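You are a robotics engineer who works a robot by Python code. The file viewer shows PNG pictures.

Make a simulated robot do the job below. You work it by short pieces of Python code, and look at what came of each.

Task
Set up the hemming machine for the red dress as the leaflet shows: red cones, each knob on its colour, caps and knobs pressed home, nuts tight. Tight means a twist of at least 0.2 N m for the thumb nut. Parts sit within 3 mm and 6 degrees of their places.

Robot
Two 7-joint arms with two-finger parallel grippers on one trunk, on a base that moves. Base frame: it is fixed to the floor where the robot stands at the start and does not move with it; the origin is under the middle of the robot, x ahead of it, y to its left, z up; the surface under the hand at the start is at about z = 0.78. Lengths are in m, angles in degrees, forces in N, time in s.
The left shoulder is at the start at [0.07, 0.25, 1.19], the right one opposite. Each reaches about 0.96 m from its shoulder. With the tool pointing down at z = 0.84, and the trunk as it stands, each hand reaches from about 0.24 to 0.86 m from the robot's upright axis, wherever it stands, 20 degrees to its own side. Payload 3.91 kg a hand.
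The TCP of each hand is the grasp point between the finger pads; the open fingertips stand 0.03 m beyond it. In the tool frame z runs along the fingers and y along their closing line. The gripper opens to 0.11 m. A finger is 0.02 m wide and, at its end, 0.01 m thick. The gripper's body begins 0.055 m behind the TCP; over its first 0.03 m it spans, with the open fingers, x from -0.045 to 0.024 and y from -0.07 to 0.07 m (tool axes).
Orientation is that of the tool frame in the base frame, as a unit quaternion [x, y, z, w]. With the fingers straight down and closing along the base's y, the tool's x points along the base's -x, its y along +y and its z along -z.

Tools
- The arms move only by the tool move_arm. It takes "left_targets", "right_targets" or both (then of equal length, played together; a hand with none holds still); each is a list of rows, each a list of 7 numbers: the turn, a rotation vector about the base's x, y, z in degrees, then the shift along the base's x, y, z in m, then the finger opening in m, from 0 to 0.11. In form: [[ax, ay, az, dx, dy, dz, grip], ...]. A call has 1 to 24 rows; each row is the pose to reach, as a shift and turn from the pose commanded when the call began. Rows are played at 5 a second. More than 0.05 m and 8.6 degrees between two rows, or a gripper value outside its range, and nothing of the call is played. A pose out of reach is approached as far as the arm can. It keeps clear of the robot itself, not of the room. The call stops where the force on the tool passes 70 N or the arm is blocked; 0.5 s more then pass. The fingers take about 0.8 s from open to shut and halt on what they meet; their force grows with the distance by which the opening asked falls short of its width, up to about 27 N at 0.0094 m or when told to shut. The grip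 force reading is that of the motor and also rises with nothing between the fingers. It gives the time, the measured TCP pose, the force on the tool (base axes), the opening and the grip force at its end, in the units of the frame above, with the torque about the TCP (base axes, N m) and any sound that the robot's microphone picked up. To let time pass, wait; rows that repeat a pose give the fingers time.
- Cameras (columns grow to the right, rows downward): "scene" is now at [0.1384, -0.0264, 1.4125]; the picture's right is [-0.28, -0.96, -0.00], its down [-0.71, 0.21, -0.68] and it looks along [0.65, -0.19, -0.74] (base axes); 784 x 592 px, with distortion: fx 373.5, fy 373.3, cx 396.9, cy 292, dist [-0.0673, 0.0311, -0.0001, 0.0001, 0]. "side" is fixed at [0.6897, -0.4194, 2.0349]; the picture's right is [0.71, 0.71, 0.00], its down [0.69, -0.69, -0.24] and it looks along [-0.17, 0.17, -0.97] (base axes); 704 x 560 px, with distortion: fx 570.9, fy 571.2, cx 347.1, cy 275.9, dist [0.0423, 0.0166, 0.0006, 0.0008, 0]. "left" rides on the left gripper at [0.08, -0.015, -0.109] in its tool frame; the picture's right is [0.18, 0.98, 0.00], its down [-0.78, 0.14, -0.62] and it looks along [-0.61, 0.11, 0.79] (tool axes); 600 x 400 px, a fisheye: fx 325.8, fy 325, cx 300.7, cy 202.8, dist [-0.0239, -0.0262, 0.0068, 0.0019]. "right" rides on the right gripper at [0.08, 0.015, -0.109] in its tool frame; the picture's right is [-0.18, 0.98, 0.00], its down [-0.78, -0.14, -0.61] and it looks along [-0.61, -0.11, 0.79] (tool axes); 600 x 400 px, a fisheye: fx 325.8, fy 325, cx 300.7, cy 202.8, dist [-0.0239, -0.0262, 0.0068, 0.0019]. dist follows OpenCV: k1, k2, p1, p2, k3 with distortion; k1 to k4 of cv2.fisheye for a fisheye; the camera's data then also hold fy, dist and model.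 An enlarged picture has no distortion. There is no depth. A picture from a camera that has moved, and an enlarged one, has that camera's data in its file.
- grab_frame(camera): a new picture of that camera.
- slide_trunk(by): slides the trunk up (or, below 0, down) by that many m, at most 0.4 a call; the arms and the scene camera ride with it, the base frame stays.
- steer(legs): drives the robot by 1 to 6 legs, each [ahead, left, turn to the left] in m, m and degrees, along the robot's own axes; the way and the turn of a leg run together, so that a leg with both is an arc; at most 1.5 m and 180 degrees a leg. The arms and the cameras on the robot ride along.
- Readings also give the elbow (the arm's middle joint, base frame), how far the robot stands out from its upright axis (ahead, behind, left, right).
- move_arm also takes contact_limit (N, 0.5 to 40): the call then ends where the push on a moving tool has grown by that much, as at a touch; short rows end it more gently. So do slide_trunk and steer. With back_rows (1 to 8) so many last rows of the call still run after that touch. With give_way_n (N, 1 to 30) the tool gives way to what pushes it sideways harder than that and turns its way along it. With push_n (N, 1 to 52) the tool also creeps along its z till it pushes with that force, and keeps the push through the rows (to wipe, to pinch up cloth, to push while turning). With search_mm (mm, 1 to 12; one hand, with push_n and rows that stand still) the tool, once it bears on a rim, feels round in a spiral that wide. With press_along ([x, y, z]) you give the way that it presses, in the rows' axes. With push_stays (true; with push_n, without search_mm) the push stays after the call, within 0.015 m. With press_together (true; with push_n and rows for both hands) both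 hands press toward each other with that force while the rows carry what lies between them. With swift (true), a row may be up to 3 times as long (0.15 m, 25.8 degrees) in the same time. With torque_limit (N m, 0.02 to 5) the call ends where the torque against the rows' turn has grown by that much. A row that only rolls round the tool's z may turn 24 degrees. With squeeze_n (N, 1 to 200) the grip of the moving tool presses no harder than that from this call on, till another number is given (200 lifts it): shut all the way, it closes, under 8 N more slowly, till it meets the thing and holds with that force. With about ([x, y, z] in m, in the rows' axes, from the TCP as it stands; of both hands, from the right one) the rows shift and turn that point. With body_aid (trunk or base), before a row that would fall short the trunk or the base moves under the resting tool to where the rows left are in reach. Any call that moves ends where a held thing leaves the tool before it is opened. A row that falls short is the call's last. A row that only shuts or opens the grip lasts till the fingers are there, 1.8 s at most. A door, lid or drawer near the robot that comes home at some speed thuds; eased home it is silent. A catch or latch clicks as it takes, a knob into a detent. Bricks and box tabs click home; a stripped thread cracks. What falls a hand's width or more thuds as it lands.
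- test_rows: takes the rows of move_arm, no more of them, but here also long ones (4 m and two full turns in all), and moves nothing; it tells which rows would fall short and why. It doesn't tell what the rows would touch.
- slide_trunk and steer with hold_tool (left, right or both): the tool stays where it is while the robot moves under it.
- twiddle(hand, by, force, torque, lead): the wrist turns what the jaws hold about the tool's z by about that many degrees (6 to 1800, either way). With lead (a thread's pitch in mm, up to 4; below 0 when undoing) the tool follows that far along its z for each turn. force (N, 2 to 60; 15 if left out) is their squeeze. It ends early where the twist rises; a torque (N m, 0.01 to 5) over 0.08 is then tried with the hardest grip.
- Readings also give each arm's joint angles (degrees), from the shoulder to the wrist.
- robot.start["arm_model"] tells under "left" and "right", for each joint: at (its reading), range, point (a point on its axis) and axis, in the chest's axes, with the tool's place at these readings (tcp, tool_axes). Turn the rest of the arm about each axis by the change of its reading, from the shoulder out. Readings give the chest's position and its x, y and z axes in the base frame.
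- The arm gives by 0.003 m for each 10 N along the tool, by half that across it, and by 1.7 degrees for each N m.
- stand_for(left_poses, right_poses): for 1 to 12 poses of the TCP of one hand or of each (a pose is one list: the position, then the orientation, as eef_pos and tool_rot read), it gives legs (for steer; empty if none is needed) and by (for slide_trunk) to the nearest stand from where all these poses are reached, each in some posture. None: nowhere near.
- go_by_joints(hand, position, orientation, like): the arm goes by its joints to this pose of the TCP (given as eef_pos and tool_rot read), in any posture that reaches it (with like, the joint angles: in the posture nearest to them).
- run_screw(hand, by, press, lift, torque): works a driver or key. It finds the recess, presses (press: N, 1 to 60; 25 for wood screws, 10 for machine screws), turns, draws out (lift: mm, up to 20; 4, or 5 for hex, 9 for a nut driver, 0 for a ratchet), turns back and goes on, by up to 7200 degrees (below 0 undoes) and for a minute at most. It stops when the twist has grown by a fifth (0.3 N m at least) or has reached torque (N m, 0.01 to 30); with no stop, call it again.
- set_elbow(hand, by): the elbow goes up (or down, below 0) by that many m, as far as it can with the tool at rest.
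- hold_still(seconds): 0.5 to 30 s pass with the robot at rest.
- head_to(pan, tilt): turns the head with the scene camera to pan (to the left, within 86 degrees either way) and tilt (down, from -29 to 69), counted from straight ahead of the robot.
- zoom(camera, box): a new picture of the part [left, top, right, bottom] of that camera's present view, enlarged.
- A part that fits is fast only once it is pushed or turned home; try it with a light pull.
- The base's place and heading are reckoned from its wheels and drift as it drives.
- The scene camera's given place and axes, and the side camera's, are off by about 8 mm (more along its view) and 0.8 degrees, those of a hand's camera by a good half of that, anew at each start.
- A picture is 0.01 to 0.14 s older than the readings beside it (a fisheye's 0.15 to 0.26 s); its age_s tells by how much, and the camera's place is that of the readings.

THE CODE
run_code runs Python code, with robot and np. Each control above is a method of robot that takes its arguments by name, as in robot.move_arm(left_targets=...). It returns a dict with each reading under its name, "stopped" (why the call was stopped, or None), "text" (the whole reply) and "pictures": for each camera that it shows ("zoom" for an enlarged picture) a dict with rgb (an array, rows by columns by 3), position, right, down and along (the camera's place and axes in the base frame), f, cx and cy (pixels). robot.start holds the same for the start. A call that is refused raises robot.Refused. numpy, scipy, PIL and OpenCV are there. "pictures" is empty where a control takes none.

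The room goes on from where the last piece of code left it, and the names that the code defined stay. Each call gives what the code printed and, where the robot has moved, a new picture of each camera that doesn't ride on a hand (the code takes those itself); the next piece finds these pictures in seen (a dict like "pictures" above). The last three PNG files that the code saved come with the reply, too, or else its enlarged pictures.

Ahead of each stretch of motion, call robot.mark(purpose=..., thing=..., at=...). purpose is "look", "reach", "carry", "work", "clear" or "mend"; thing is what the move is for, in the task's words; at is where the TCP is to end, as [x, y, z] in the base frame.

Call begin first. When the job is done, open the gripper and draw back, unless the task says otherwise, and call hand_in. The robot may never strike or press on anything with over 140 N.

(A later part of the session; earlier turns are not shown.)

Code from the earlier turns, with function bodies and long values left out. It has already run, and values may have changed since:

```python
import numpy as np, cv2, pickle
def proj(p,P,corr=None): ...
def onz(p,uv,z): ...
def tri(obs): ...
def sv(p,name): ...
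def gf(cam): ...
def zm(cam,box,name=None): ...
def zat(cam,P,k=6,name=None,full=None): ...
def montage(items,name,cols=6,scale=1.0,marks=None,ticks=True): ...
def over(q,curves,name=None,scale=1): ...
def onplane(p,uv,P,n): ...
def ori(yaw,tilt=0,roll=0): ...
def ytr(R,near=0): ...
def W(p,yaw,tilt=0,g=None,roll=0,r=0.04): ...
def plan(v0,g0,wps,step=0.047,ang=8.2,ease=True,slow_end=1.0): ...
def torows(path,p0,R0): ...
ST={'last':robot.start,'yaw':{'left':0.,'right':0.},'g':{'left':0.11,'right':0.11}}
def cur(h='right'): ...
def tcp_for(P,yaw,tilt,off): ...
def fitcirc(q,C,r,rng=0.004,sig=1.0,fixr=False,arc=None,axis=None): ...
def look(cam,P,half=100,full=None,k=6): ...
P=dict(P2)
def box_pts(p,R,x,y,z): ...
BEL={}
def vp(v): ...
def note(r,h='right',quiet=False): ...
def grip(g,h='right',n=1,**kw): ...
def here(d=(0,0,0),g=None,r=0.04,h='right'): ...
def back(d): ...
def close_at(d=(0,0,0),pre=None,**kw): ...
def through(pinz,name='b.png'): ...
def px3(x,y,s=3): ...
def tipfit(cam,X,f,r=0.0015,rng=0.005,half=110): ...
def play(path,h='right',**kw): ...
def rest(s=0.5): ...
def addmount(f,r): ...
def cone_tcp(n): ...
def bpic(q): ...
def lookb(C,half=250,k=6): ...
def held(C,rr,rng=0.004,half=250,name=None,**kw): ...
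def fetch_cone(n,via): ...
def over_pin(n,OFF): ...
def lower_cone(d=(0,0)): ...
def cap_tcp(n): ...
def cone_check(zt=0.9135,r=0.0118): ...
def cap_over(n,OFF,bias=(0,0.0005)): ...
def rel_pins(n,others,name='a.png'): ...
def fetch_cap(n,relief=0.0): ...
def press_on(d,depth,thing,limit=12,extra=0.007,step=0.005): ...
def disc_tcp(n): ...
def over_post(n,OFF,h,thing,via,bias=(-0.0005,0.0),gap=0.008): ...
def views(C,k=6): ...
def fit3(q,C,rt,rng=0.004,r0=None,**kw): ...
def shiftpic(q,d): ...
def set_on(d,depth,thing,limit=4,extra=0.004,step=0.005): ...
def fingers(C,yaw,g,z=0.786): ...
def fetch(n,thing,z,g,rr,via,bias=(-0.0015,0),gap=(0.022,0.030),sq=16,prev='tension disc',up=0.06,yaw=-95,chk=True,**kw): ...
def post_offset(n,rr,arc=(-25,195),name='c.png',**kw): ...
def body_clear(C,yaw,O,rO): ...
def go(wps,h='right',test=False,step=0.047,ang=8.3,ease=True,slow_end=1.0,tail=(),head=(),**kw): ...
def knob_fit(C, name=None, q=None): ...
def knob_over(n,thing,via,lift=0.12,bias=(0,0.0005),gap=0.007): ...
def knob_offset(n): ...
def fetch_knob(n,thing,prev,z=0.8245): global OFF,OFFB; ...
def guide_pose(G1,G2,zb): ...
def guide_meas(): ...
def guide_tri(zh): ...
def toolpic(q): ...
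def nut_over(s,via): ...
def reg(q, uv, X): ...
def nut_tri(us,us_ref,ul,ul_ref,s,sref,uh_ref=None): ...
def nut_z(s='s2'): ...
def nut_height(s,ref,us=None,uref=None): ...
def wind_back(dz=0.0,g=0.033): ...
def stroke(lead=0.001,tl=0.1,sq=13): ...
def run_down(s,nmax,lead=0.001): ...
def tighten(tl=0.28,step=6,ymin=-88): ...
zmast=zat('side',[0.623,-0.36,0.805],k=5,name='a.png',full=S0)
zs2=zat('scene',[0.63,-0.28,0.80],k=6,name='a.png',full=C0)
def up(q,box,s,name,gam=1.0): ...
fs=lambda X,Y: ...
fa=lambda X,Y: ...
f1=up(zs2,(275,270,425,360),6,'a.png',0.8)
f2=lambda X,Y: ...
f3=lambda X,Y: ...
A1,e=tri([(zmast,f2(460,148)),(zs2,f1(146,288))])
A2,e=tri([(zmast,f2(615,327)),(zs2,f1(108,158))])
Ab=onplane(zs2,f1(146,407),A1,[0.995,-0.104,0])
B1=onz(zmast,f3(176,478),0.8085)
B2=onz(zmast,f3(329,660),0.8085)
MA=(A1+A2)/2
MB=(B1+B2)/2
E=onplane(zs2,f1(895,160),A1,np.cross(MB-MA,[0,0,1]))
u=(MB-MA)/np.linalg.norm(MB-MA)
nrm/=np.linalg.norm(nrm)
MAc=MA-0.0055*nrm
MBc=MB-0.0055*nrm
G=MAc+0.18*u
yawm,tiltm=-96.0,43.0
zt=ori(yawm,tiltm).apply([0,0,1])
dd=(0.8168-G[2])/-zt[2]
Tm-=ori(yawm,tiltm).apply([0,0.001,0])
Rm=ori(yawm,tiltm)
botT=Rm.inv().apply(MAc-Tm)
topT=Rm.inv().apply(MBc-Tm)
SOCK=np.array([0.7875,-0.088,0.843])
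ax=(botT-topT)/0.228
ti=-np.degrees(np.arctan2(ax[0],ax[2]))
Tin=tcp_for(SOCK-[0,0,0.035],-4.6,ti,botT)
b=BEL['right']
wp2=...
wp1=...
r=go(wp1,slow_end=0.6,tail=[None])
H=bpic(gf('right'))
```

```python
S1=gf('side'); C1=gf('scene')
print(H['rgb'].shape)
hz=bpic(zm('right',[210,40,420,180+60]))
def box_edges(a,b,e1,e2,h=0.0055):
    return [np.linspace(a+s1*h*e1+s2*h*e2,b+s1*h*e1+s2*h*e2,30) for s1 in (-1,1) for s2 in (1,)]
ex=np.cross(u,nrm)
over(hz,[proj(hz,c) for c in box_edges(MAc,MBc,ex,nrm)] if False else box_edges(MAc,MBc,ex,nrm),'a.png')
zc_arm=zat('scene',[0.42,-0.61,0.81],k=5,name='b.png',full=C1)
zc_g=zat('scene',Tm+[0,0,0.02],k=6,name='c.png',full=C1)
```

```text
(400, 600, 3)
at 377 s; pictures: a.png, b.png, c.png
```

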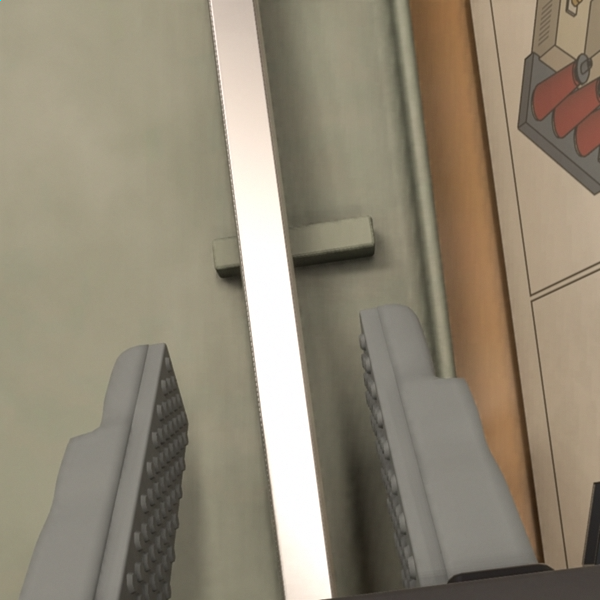

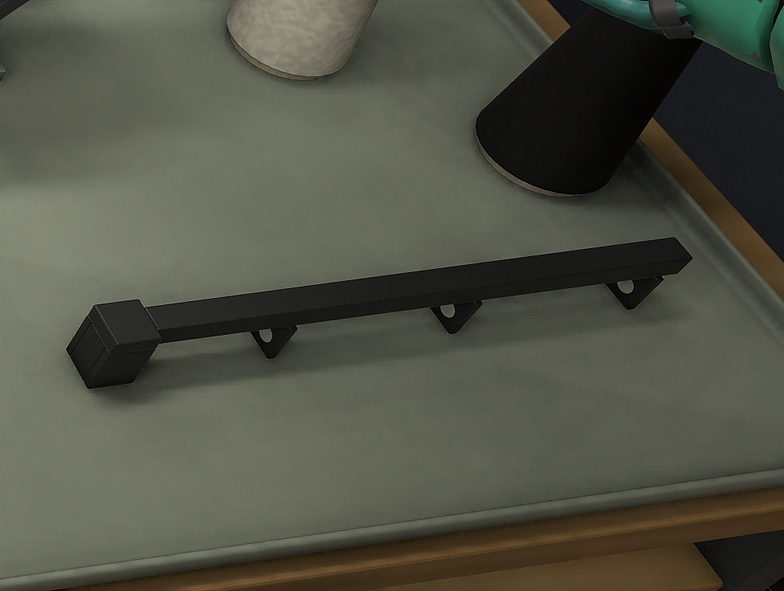

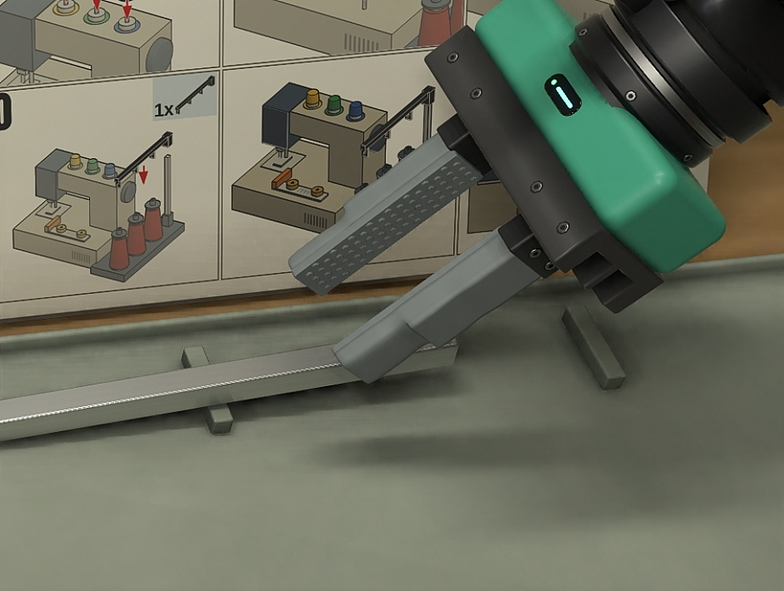

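```python
p0,R0=vp(BEL['right'])
for l,r_ in [((209,10),(257,10)),((245,300),(296,300)),((283,590),(329,590))]:
    a=onplane(hz,l,MA,nrm); c=onplane(hz,r_,MA,nrm); m=(a+c)/2
    print(np.linalg.norm(a-c),'off across',(m-MA)@ex*1000,'along',(m-MA)@u)
print('ex',ex)
g=0.0366/2
for sy in (1,-1):
  for sx in (0.01,-0.01):
    for th in (0,0.01):
        X=p0+R0.apply([sx,0.001+sy*(g+th),0.03]); print(sy,sx,th,X,proj(zc_g,X).round(0))
zs_g=zat('side',Tm+[0,0,0.02],k=6,name='a.png',full=S1)
# leaflet plane
LP=np.array([0.710,-0.206,0.785]); Ld=np.array([0.646-0.707,-0.619+0.204,0]); Ld/=np.linalg.norm(Ld); Lh=np.array([-Ld[1],Ld[0],0]); Ln=Lh*np.cos(np.radians(28))-np.array([0,0,1])*np.sin(np.radians(28))
for X in ([-0.024,0.07,-0.056],[-0.045,0.03,-0.085],[-0.024,0.056,-0.105],[-0.01,0.03,0.03],[0.112,0.033,-0.109]):
    w=Tm+Rm.apply(X); print(w,'to leaflet',-(w-LP)@Ln)
```

```text
0.011797842708223292 off across -0.9332944649456465 along 0.07896894324347864
0.011714732362180928 off across -0.7443613782082865 along 0.15286627993337265
0.009945456288506361 off across -0.15319932453292454 along 0.218920276389275
ex [-0.9945  0.1046  0.    ]
1 0.01 0 [ 0.6388 -0.4145  0.8347] [299. 272.]
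1 0.01 0.01 [ 0.6487 -0.4156  0.8347] [290. 254.]
1 -0.01 0 [ 0.6372 -0.4291  0.821 ] [328. 292.]
1 -0.01 0.01 [ 0.6472 -0.4301  0.821 ] [319. 274.]
-1 0.01 0 [ 0.6024 -0.4107  0.8347] [335. 341.]
-1 0.01 0.01 [ 0.5924 -0.4096  0.8347] [345. 361.]
-1 -0.01 0 [ 0.6008 -0.4252  0.821 ] [364. 361.]
-1 -0.01 0.01 [ 0.5909 -0.4242  0.821 ] [374. 381.]
[ 0.6804 -0.5029  0.8414] to leaflet 0.01417304795609067
[ 0.637  -0.5336  0.8483] to leaflet 0.051415807883084697
[ 0.663  -0.5346  0.8772] to leaflet 0.042131954785035224
[ 0.6479 -0.4302  0.788 ] to leaflet 0.026922139360590534
[ 0.6503 -0.436   0.9729] to leaflet 0.11086020822736091
at 377 s; pictures: a.png
```

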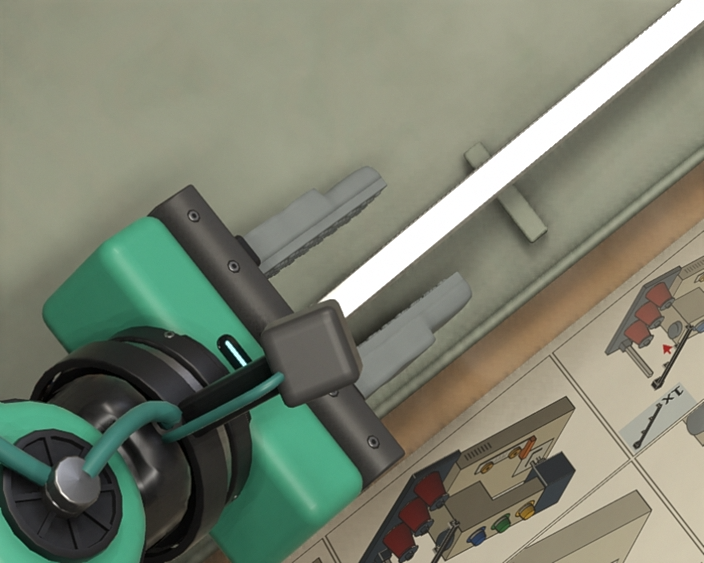

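```python
print(onz(zs_g,(470,412),0.781),onz(zs_g,(404,455),0.875))
robot.mark(purpose='reach',thing='mast',at=Tm.tolist())
r=go([here([0.0005,0,-0.033],g=0.03)],step=0.011,contact_limit=6)
if not r['stopped']:
    r=grip(0.0,squeeze_n=200)
    C2=gf('scene'); z=zat('scene',Tm+[0,0,0.02],k=6,name='c.png',full=C2)
```

```text
[ 0.6748 -0.4445  0.781 ] [ 0.6702 -0.4671  0.875 ]
t 379.1 stop None pos [ 0.6191 -0.4386  0.8144] ytr [-96.2   43.27  -0.45] read-bel [ 1.9  1.5 -2.4] F [-0.1, -0.3, -0.3] M [0.01, -0.02, 0.05] gap 0.0308 gf 0.0 q [ 54.  59. -72.  65. -55.  69. -96.]
t 379.8 stop None pos [ 0.6189 -0.4391  0.8142] ytr [-96.28  43.26  -0.66] read-bel [ 1.7  1.  -2.6] F [-0.6, 0.2, 0.0] M [-0.06, -0.01, -0.02] gap 0.0112 gf 26.6 q [ 54.  59. -72.  65. -55.  69. -96.]
at 380 s; pictures: scene, side, c.png
```

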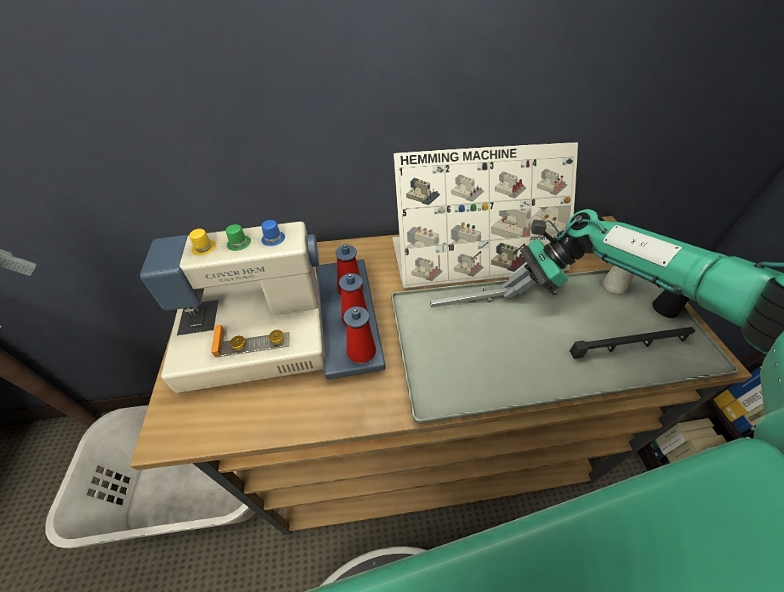

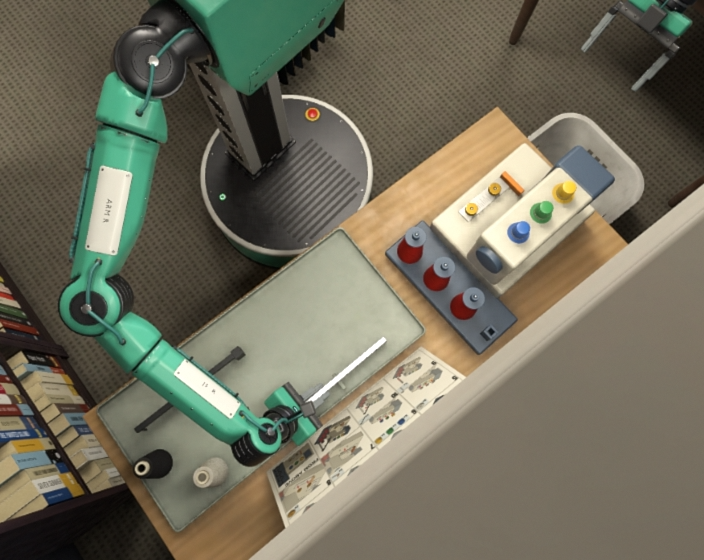

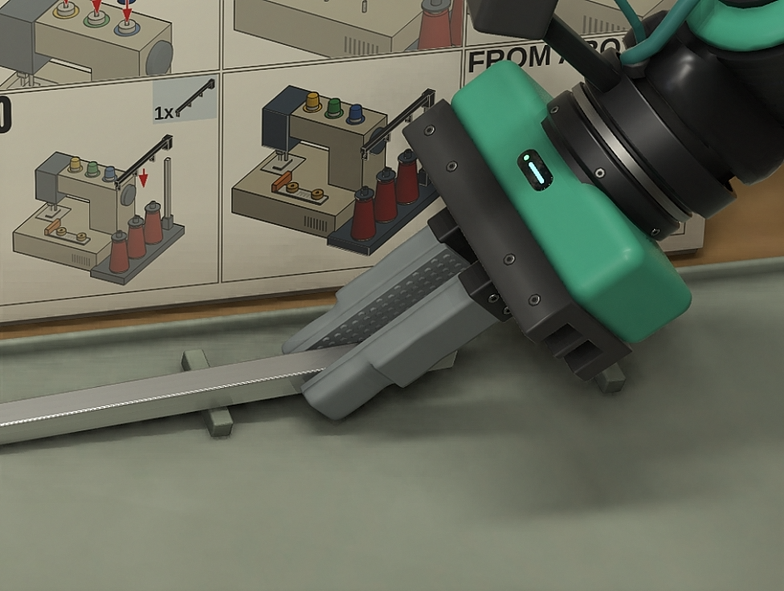

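```python
p0,R0=vp(BEL['right']); botT=R0.inv().apply(MAc+[0.0005,0,0]-p0); topT=R0.inv().apply(MBc+[0.0005,0,0]-p0); print(botT,topT)
wp=[W(p0+[-0.004,0,0.055],-95,41,r=0.04),W([0.635,-0.365,0.99],-70,16,r=0.08),W([0.705,-0.22,1.10],-28,-24,r=0.08),W(tcp_for(SOCK+[0,-0.006,0.06],-4.6,ti,botT),-4.6,ti,r=0.03),W(tcp_for(SOCK+[0,0,0.022],-4.6,ti,botT),-4.6,ti)]
path=plan(BEL['right'],0,wp,0.04,7.5,True,0.6); print(len(path))
def clear(X):
    d=[np.hypot(np.linalg.norm(X[:2]-P[k][:2]).clip(0.028)-0.028,max(X[2]-0.937,0)) for k in ('p1','p2','p3')]
    s=(X-LP)@Ld; up_=np.cross(Ln,Ld); up_*=np.sign(up_[2]); h=(X-LP)@up_
    dl=np.linalg.norm([min(s,0),(X-LP)@Ln,max(h-0.3,0)])
    return min(d),dl,X[2]-0.785
for v in path:
    p,R=vp(v); pts=np.linspace(p+R.apply(botT),p+R.apply(topT),12); c=np.array([clear(X) for X in pts]).min(0)
    print(v[:5].round(3),pts[0].round(3),c.round(3))
go(wp,test=True);
```

```text
[0.1236 0.001  0.1523] [-0.033   0.001  -0.0134]
20
[  0.616  -0.44    0.839 -95.561  42.166] [ 0.635 -0.247  0.809] [0.144 0.07  0.024]
[  0.616  -0.433   0.878 -92.781  38.868] [ 0.626 -0.242  0.837] [0.138 0.088 0.052]
[  0.62   -0.418   0.907 -87.553  33.553] [ 0.613 -0.231  0.848] [0.128 0.099 0.063]
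[  0.624  -0.402   0.932 -82.253  28.253] [ 0.601 -0.222  0.856] [0.121 0.107 0.071]
[  0.629  -0.386   0.956 -76.945  22.961] [ 0.591 -0.217  0.864] [0.118 0.115 0.079]
[  0.635  -0.369   0.978 -71.607  17.7  ] [ 0.584 -0.213  0.871] [0.116 0.122 0.086]
[  0.642  -0.351   0.997 -66.236  12.472] [ 0.581 -0.21   0.875] [0.115 0.126 0.09 ]
[  0.65   -0.333   1.014 -60.835   7.275] [ 0.582 -0.209  0.878] [0.113 0.128 0.093]
[  0.659  -0.315   1.028 -55.409   2.104] [ 0.587 -0.208  0.881] [0.111 0.129 0.096]
[  0.668  -0.296   1.042 -49.982  -3.065] [ 0.595 -0.207  0.884] [0.108 0.131 0.099]
[  0.677  -0.277   1.057 -44.554  -8.234] [ 0.606 -0.206  0.888] [0.104 0.133 0.103]
[  0.686  -0.258   1.071 -39.127 -13.403] [ 0.621 -0.204  0.894] [0.101 0.129 0.109]
[  0.696  -0.238   1.083 -33.657 -18.528] [ 0.64  -0.199  0.9  ] [0.096 0.116 0.115]
[  0.708  -0.215   1.092 -28.1   -23.558] [ 0.662 -0.189  0.903] [0.091 0.1   0.118]
[  0.722  -0.189   1.098 -22.458 -28.492] [ 0.689 -0.174  0.905] [0.067 0.084 0.12 ]
[  0.738  -0.159   1.099 -16.732 -33.328] [ 0.719 -0.153  0.904] [0.043 0.077 0.119]
[  0.754  -0.128   1.099 -10.96  -38.109] [ 0.751 -0.127  0.903] [0.031 0.09  0.118]
[  0.77   -0.097   1.09   -5.488 -42.639] [ 0.782 -0.097  0.894] [0.043 0.118 0.109]
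[  0.773  -0.089   1.07   -4.606 -43.369] [ 0.787 -0.09   0.874] [0.047 0.126 0.089]
[  0.773  -0.088   1.061  -4.6   -43.374] [ 0.788 -0.088  0.865] [0.047 0.128 0.08 ]
18 rows: every row is in reach
at 380 s; pictures: scene, side
```

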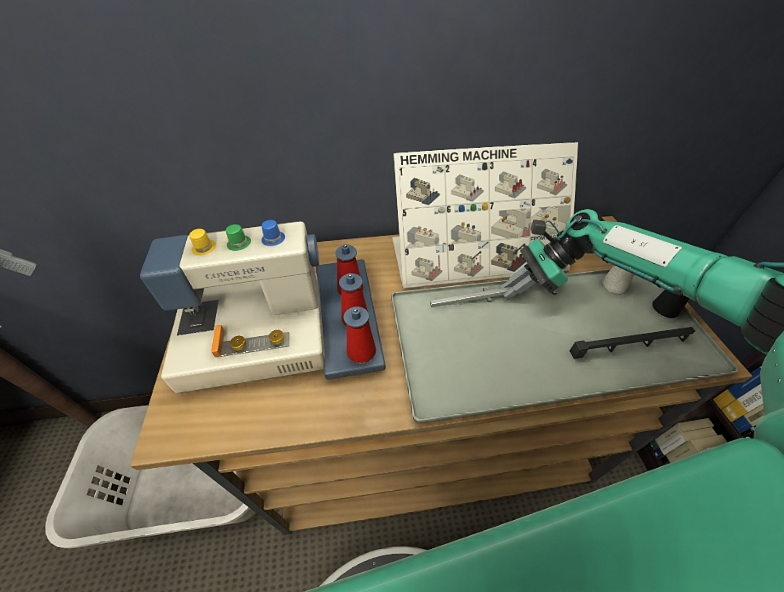

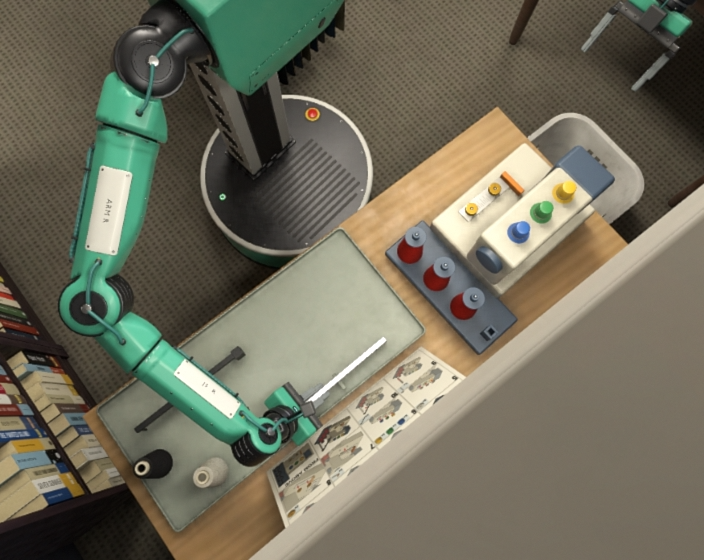

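```python
robot.mark(purpose='carry',thing='mast',at=tcp_for(SOCK-[0,0,0.035],-4.6,ti,botT).tolist())
r=go([W(p0+[-0.003,0,0.04],-95.5,42,r=0.03),W([0.620,-0.418,0.907],-87.5,33.5)],step=0.035,ang=7,tail=[None])
p1,R1=vp(BEL['right']); Xb=p1+R1.apply(botT); print(Xb)
S2=gf('side'); C2=gf('scene')
qa=look('side',Xb,half=70,full=S2); qb=look('scene',Xb,half=70,full=C2)
axT=(botT-topT)/0.228; e1T=np.array([0,1.,0]); e2T=np.cross(axT,e1T)
cor=np.array([p1+R1.apply(botT+0.0055*(a*e1T+b_*e2T)) for a,b_ in ((1,1),(1,-1),(-1,-1),(-1,1))])
montage([('side',qa),('scene',qb)],'a.png',cols=2,scale=4,marks={'side':proj(qa,cor),'scene':proj(qb,cor)})
```

```text
t 381.2 stop None pos [ 0.6236 -0.4169  0.9045] ytr [-87.61  33.8   -0.2 ] read-bel [ 3.6  1.1 -2.5] F [0.5, -0.5, 0.1] M [0.01, -0.03, -0.03] gap 0.0112 gf 26.5 q [ 65.  61. -73.  75. -66.  77. -86.]
[ 0.6129 -0.231   0.8482]
at 381 s; pictures: scene, side, a.png
```

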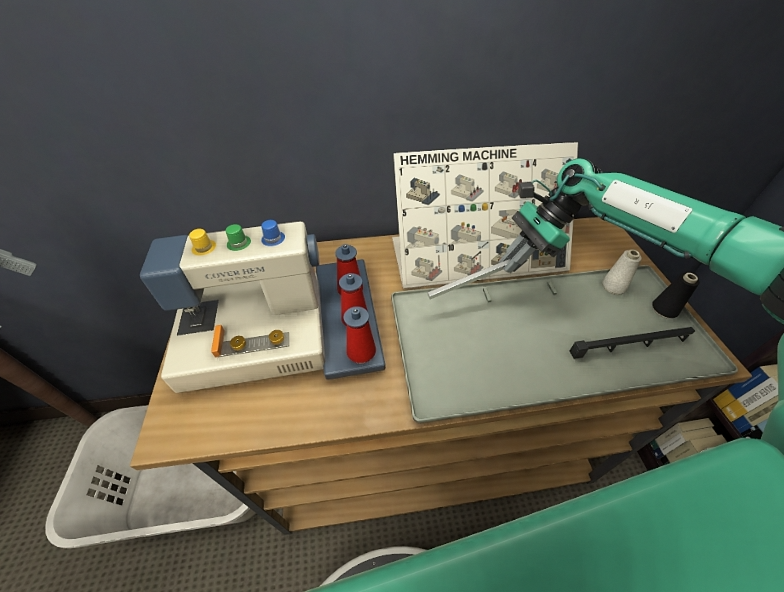

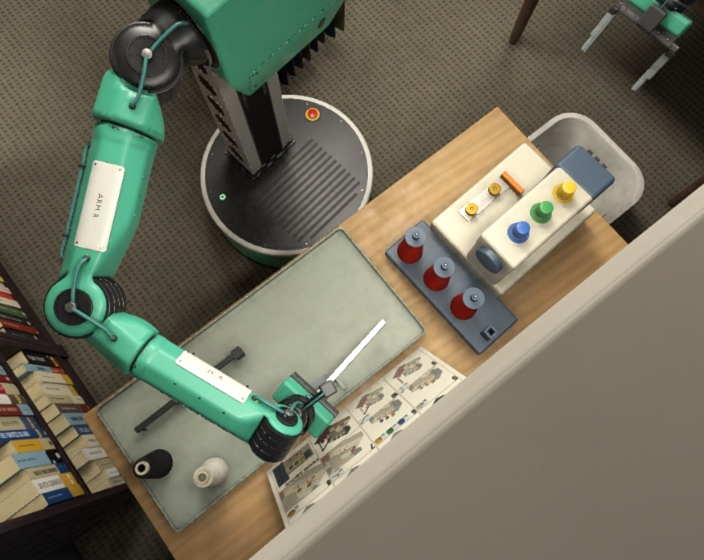

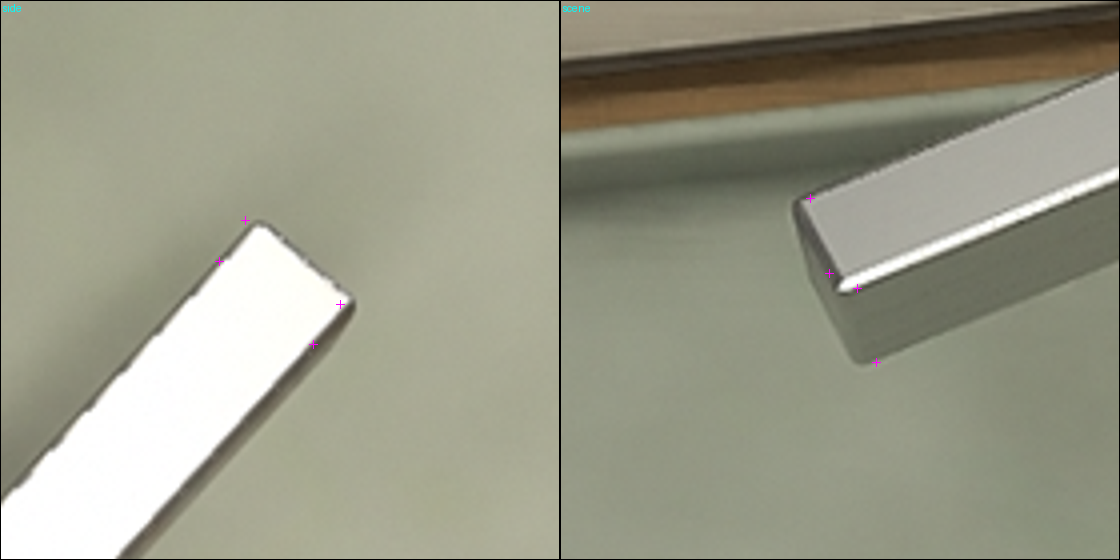

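```python
s4=lambda x,y:((x+0.5)/4-0.5,(y+0.5)/4-0.5)
n1,e=tri([(qa,s4(260,216)),(qb,s4(280,289))]); print(n1,e); n2,e=tri([(qa,s4(359,301)),(qb,s4(234,200))]); print(n2,e)
print('pred',cor.round(4)); top2=cor[np.argsort(cor[:,2])[2:]].mean(0); print('diff',((n1+n2)/2-top2)*1000, R1.inv().apply((n1+n2)/2-top2)*1000)
wp=[W([0.635,-0.365,0.99],-70,16,r=0.08),W([0.708,-0.22,1.10],-28,-24,r=0.08),W(tcp_for(SOCK+[0,-0.01,0.06],-4.6,ti,botT),-4.6,ti,r=0.03),W(tcp_for(SOCK+[0,0,0.016],-4.6,ti,botT),-4.6,ti)]
r=go(wp,step=0.04,ang=7.5,slow_end=0.6,tail=[None])
S3=gf('side'); C3=gf('scene')
def mast_view(name='a.png'):
    global qa,qb,qc,S3,C3
    S3=gf('side'); C3=gf('scene')
    qa=look('side',SOCK+[0,0,0.02],half=80,full=S3)
    montage([('side',qa)],name,cols=1,scale=5)
mast_view()
qs=zat('side',SOCK+[0,0,0.11],k=6,name='b.png',full=S3); qc=zat('scene',SOCK+[0,0,0.13],k=5,name='c.png',full=C3)
```

```text
[ 0.6079 -0.2286  0.8532] [np.float64(0.0), np.float64(0.0)]
[ 0.6192 -0.2281  0.8528] [np.float64(0.1), np.float64(0.1)]
pred [[ 0.6184 -0.232   0.8428]
 [ 0.6183 -0.2295  0.8535]
 [ 0.6073 -0.23    0.8535]
 [ 0.6074 -0.2325  0.8428]]
diff [ 0.7328  1.3292 -0.5487] [0.7778 0.7901 1.1728]
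t 385.8 stop None pos [ 0.7758 -0.0869  1.0535] ytr [ -4.97 -42.96   0.11] read-bel [ 3.1  0.9 -1.1] F [-0.2, 0.0, 0.7] M [-0.03, -0.01, 0.02] gap 0.0112 gf 27.4 q [  90.   24.  -92.   85. -131.   72. -107.]
at 386 s; pictures: scene, side, a.png, b.png, c.png
```

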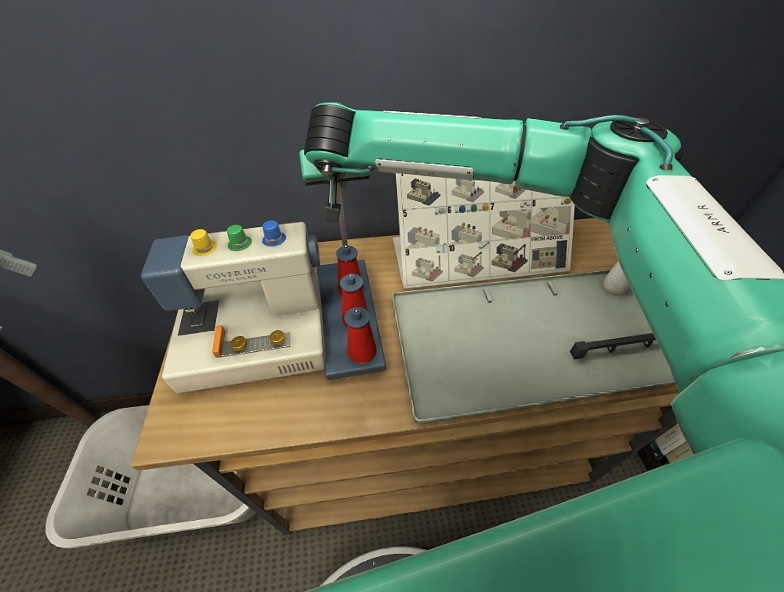

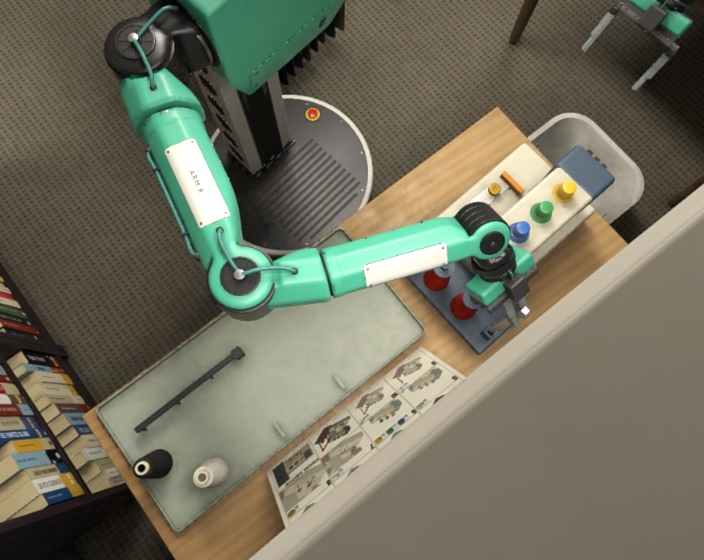

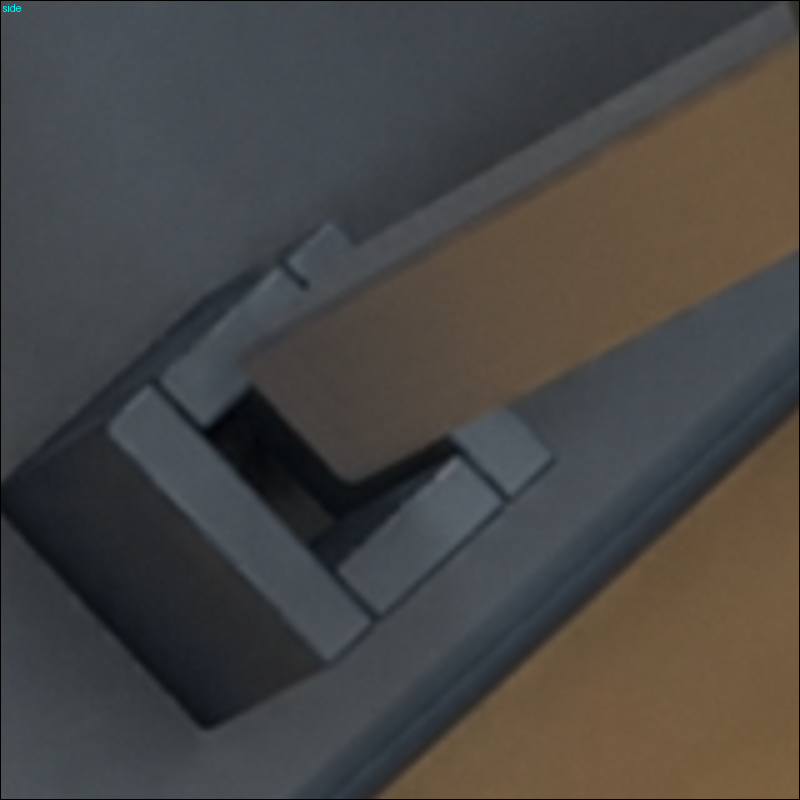

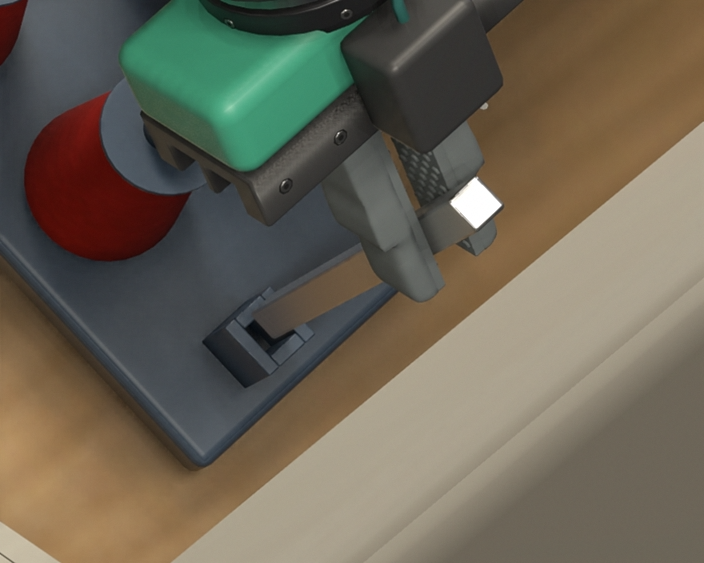

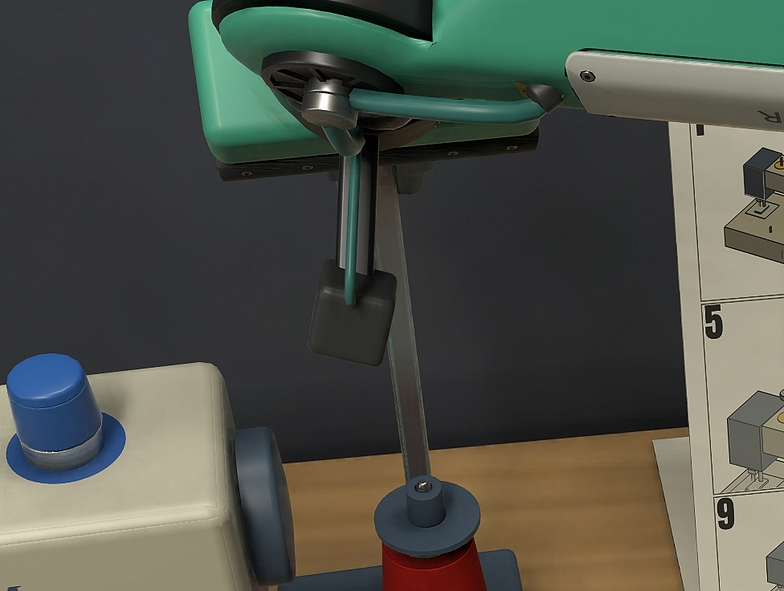

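```python
s5=lambda x,y:((x+0.5)/5-0.5,(y+0.5)/5-0.5)
exm=np.array([np.cos(np.radians(-4.6)),np.sin(np.radians(-4.6)),0]); eym=np.array([-exm[1],exm[0],0])
oc=[onz(qa,s5(*uv),0.843) for uv in [(334,221),(555,459),(331,665),(106,427)]]; SK=np.mean(oc,0); print('socket',SK)
for zb in (0.856,0.858,0.860):
    c=[onz(qa,s5(*uv),zb) for uv in [(234,362),(347,489)]]; m=np.mean(c,0)+0.0055*eym
    print(zb,np.linalg.norm(c[0]-c[1]),np.degrees(np.arctan2(*(c[1]-c[0])[1::-1])),(m-SK)*1000)
ft=up(qs,(430,160,520,250),8,'a.png'); 
fc=up(qc,(350,330,490,590),4,'b.png',0.7)
print(proj(qc,P['p3']))
```

```text
socket [ 0.7875 -0.0878  0.843 ]
0.856 0.011310306790738231 -6.028957410807359 [-3.3899  0.8156 13.    ]
0.858 0.01129109096919392 -6.028957410807362 [-3.5472  0.2635 15.    ]
0.86 0.011271875147649614 -6.028957410807646 [-3.7044 -0.2886 17.    ]
[422.2782 481.6973]
at 386 s; pictures: a.png, b.png
```

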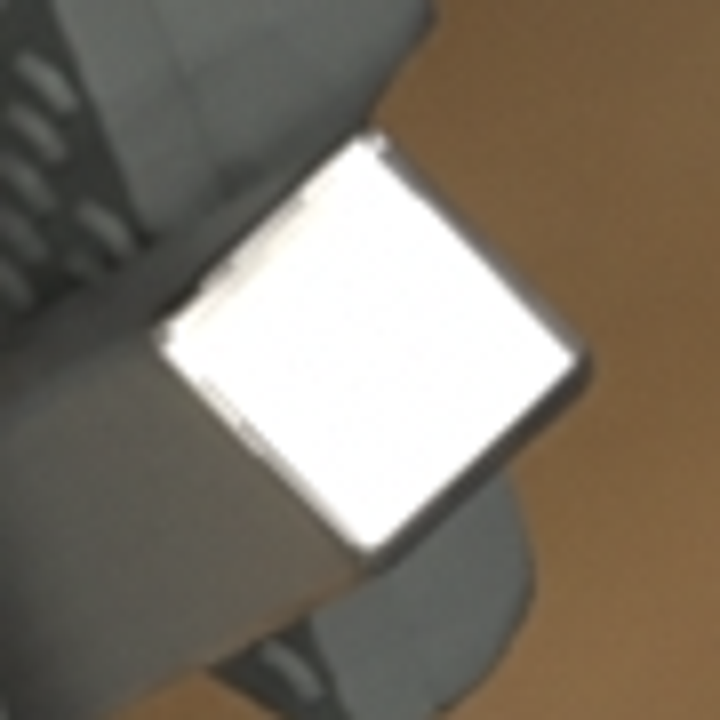

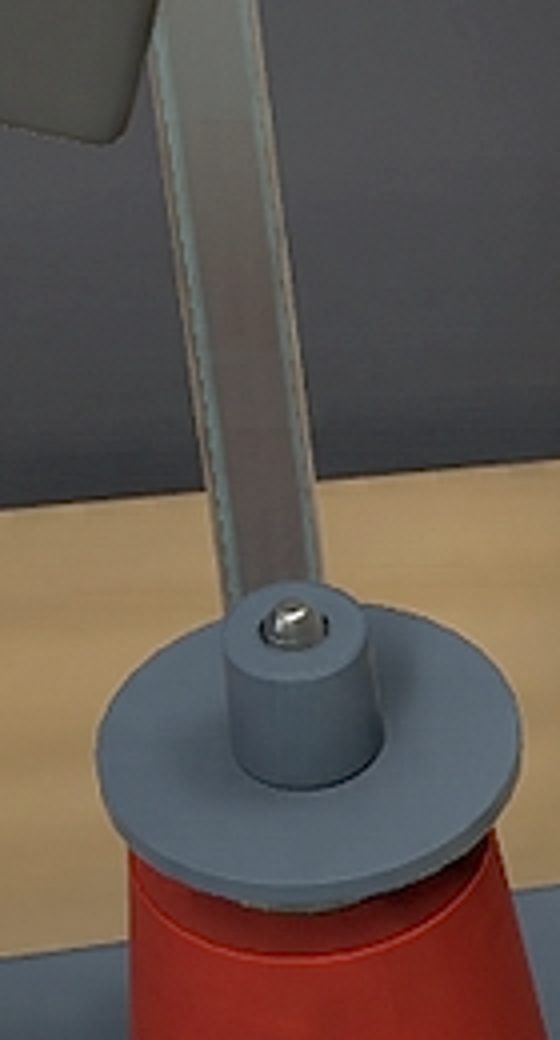

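```python
for zb in (0.856,0.858,0.860):
    c=[onz(qs,ft(*uv),zb+0.228) for uv in [(368,118),(600,365),(372,580),(148,335)]]
    print(zb,(np.mean(c,0)-SK)*1000,[round(np.degrees(np.arctan2(*(c[i]-c[i-1])[1::-1])),1) for i in range(4)],np.linalg.norm(c[0]-c[1]))
qc2=reg(qc,fc(292,606),P['p3'])
for q in (qc,qc2):
  for l,r_ in [((216,560),(323,560)),((161,150),(274,150))]:
    a=onplane(q,fc(*l),SK-0.008*exm,exm); c=onplane(q,fc(*r_),SK-0.008*exm,exm); m=(a+c)/2
    print(np.linalg.norm(a-c),'lat',(m-SK)@eym*1000,'z',m[2])
```

```text
0.856 [ -1.7823   0.5254 241.    ] [np.float64(87.4), np.float64(-5.2), np.float64(-93.9), np.float64(174.1)] 0.0115144429179968
0.858 [ -1.9817  -0.1702 243.    ] [np.float64(87.4), np.float64(-5.2), np.float64(-93.9), np.float64(174.1)] 0.011490181220326788
0.86 [ -2.181   -0.8659 245.    ] [np.float64(87.4), np.float64(-5.2), np.float64(-93.9), np.float64(174.1)] 0.011465919522656664
0.011993629801011879 lat 0.3863229365235787 z 0.8871984989779913
0.011989113356695138 lat 0.12719680887869786 z 0.9440953255833155
0.011996140200612468 lat 0.555226216973799 z 0.8869233209415732
0.011991622810953898 lat 0.2960458513594339 z 0.9438320566830936
at 386 s; pictures: none, as the robot has not moved
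```

```python
b=BEL['right'].copy(); ZB=0.8568
r=go([W(b[:3]+[0.0021,-0.0006,-0.009],-4.6,b[4]-0.4)],step=0.005,ease=False,tail=[None])
ZB-=0.009
S3=gf('side'); qa=look('side',SOCK+[0,0,0.005],half=60,full=S3)
pr=np.array([np.r_[SK[:2],ZB]+0.0055*(a*exm+b_*eym) for a,b_ in ((-1,-1),(1,-1),(1,1),(-1,1))])
montage([('side',qa)],'a.png',cols=1,scale=7,marks={'side':proj(qa,pr)})
qc=zat('scene',SOCK+[0,0,0.13],k=5); fc=up(qc,(350,330,490,590),4,'b.png',0.7)
```

```text
t 386.6 stop None pos [ 0.7769 -0.0872  1.0439] ytr [ -5.01 -43.22  -0.11] read-bel [ 2.1  1.2 -1.7] F [0.1, 0.7, -0.9] M [0.01, 0.0, 0.0] gap 0.0112 gf 27.0 q [  89.   24.  -92.   84. -132.   72. -106.]
at 387 s; pictures: scene, side, a.png, b.png
```

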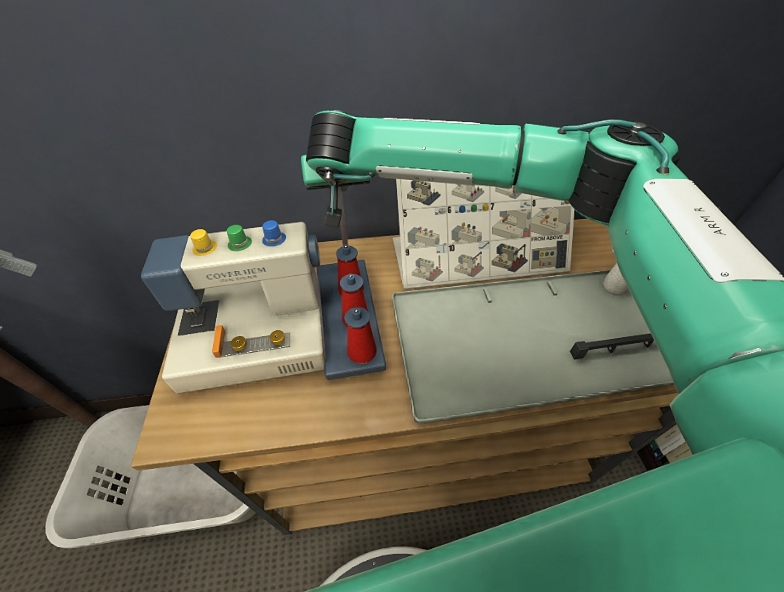

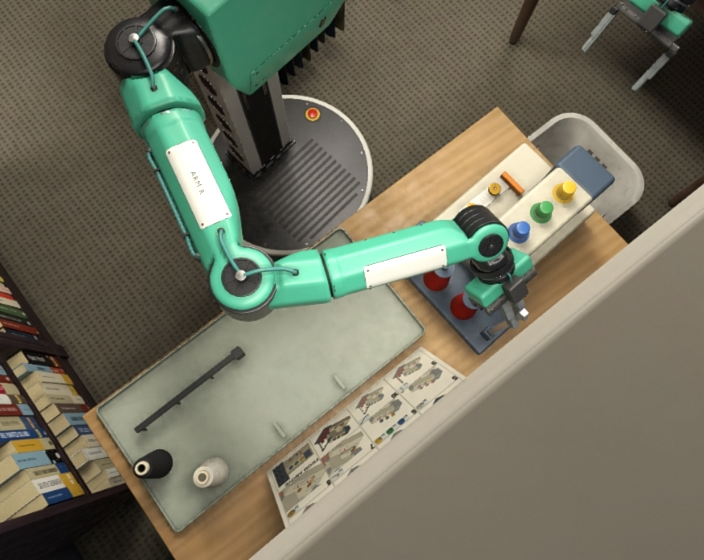

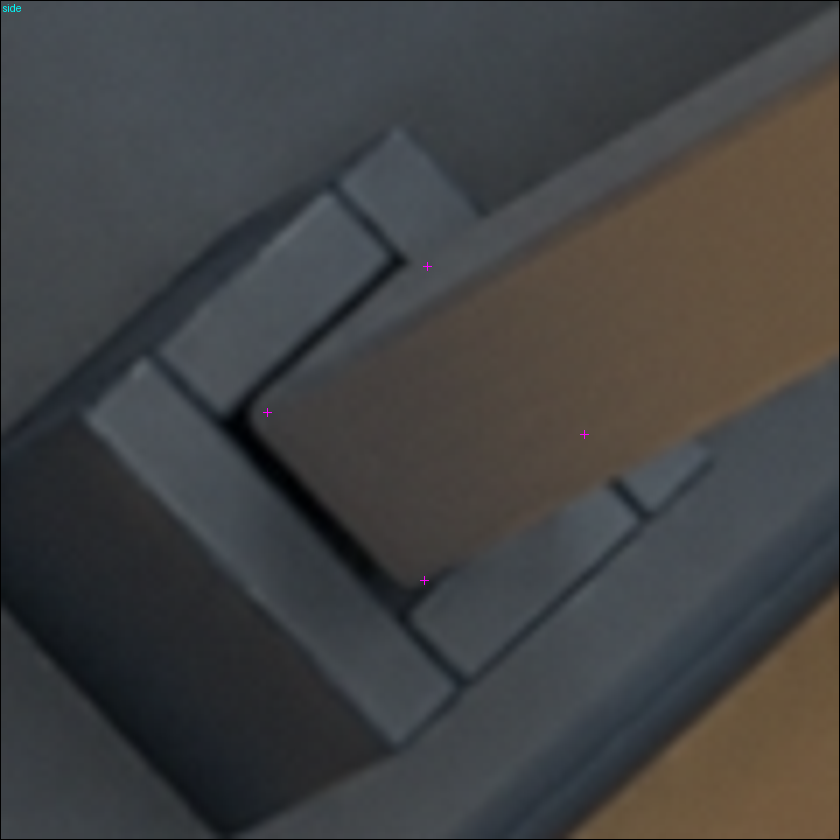

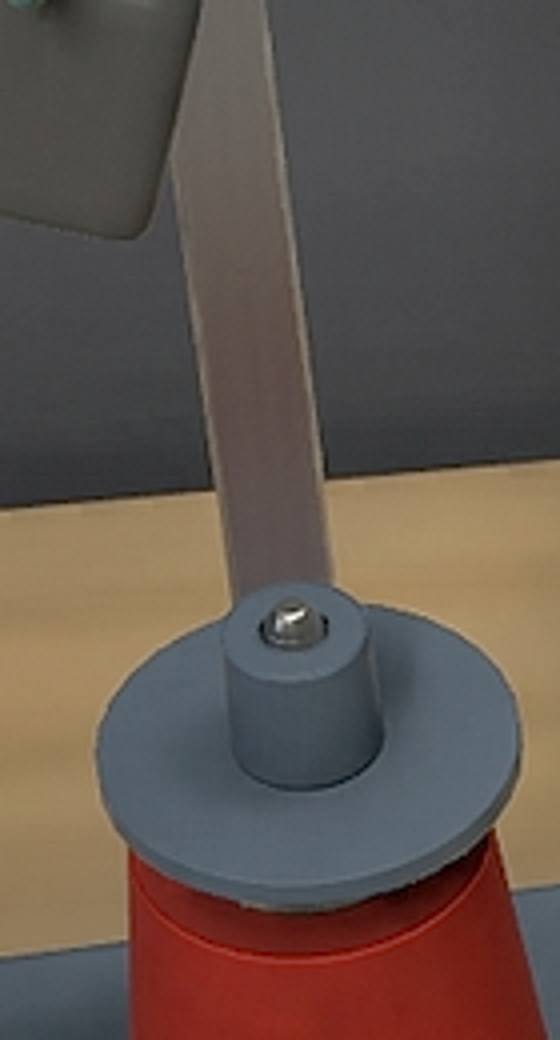

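```python
s7=lambda x,y:((x+0.5)/7-0.5,(y+0.5)/7-0.5)
ic=[onz(qa,s7(*uv),0.843) for uv in [(400,124),(715,459),(400,749),(81,414)]]; SK2=np.mean(ic,0); print(SK2)
c=[onz(qa,s7(*uv),ZB) for uv in [(243,412),(408,595)]]; m=np.mean(c,0)+0.00575*eym; print(np.linalg.norm(c[0]-c[1]),'along',(m-SK2)@exm*1000,'lat',(m-SK2)@eym*1000)
qc2=reg(qc,fc(292,606),P['p3'])
for l,r_ in [((224,560),(333,560)),((183,250),(296,250))]:
    a=onplane(qc2,fc(*l),SK-0.006*exm,exm); c=onplane(qc2,fc(*r_),SK-0.006*exm,exm); m=(a+c)/2
    print(np.linalg.norm(a-c),'lat',(m-SK)@eym*1000,'z',m[2])
```

```text
[ 0.7874 -0.0879  0.843 ]
0.011779439701404172 along -0.2670372972315001 lat -0.6586261186639635
0.012263721532731782 lat -0.47343275135975593 z 0.8850703949964114
0.012192673351055318 lat -0.6674205268940054 z 0.9287885045582055
at 387 s; pictures: none, as the robot has not moved
```

```python
Z0=BEL['right'][2]
r,w=set_on([0.0003,0.0004],0.040,'mast',limit=6,extra=0.004)
print('bottom z',ZB-w)
S3=gf('side'); qs=zat('side',SOCK+[0,0,0.09],k=6,name='b.png',full=S3)
```

```text
t 387.7 stop stopped in row 3 (right hand): the force on the tool changed by as much as was asked; the commanded pose now lies on the row's line, as far along as the tool got pos [ 0.779  -0.0886  1.0384] ytr [ -4.81 -43.38  -0.31] read-bel [ 3.9 -0.6 -1.7] F [0.0, 0.7, 0.4] M [0.0, -0.03, 0.01] gap 0.0112 gf 26.9 q [  89.   23.  -92.   84. -132.   71. -106.]
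   TEXT: ["stopped in row 3 (right hand): the force on the tool changed by as much as was asked; the commanded pose now lies on the row's line, as far along as the tool got"]
went 0.0055 of 0.04
bottom z 0.842257694488281
at 388 s; pictures: scene, side, b.png
```

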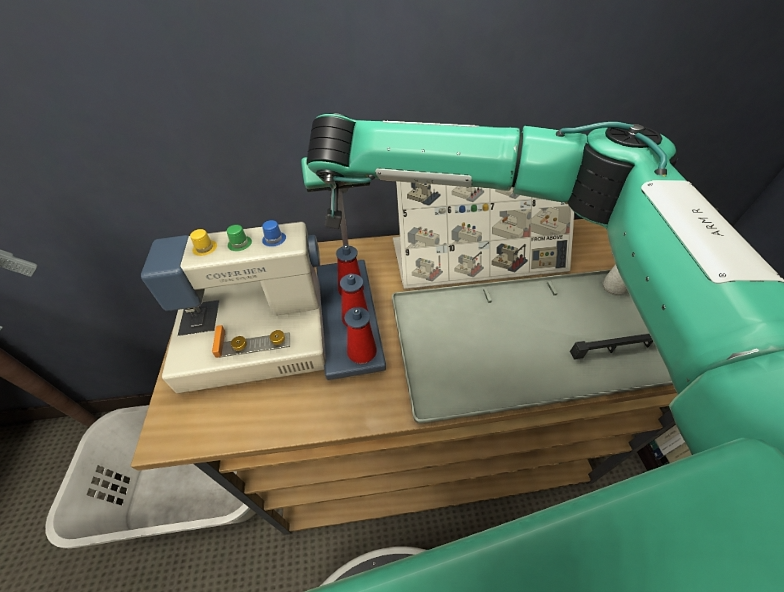

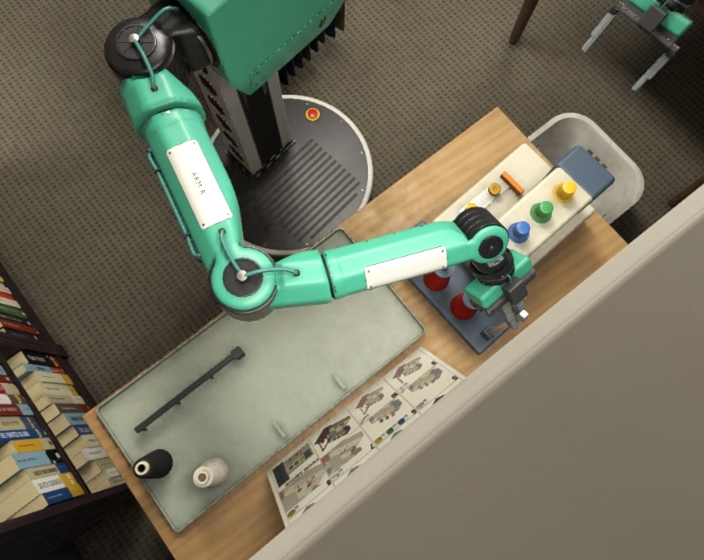

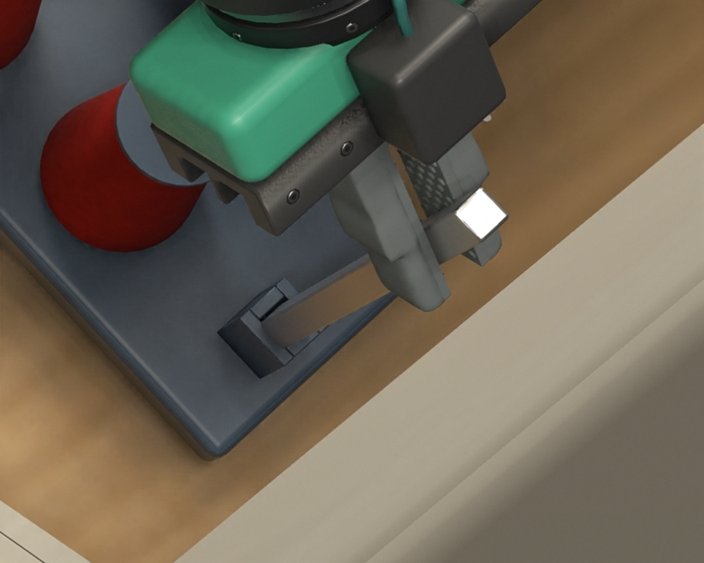

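```python
qa=look('side',SOCK+[0,0,0.005],half=60,full=S3)
pr=np.array([np.r_[SK2[:2],0.843]+0.00575*(a*exm+b_*eym) for a,b_ in ((-1,-1),(1,-1),(1,1),(-1,1))])
montage([('side',qa)],'a.png',cols=1,scale=7,marks={'side':proj(qa,pr)})
qc=zat('scene',SOCK+[0,0,0.13],k=5); fc=up(qc,(350,330,490,590),4,'b.png',0.7)
```

```text
at 388 s; pictures: a.png, b.png
```

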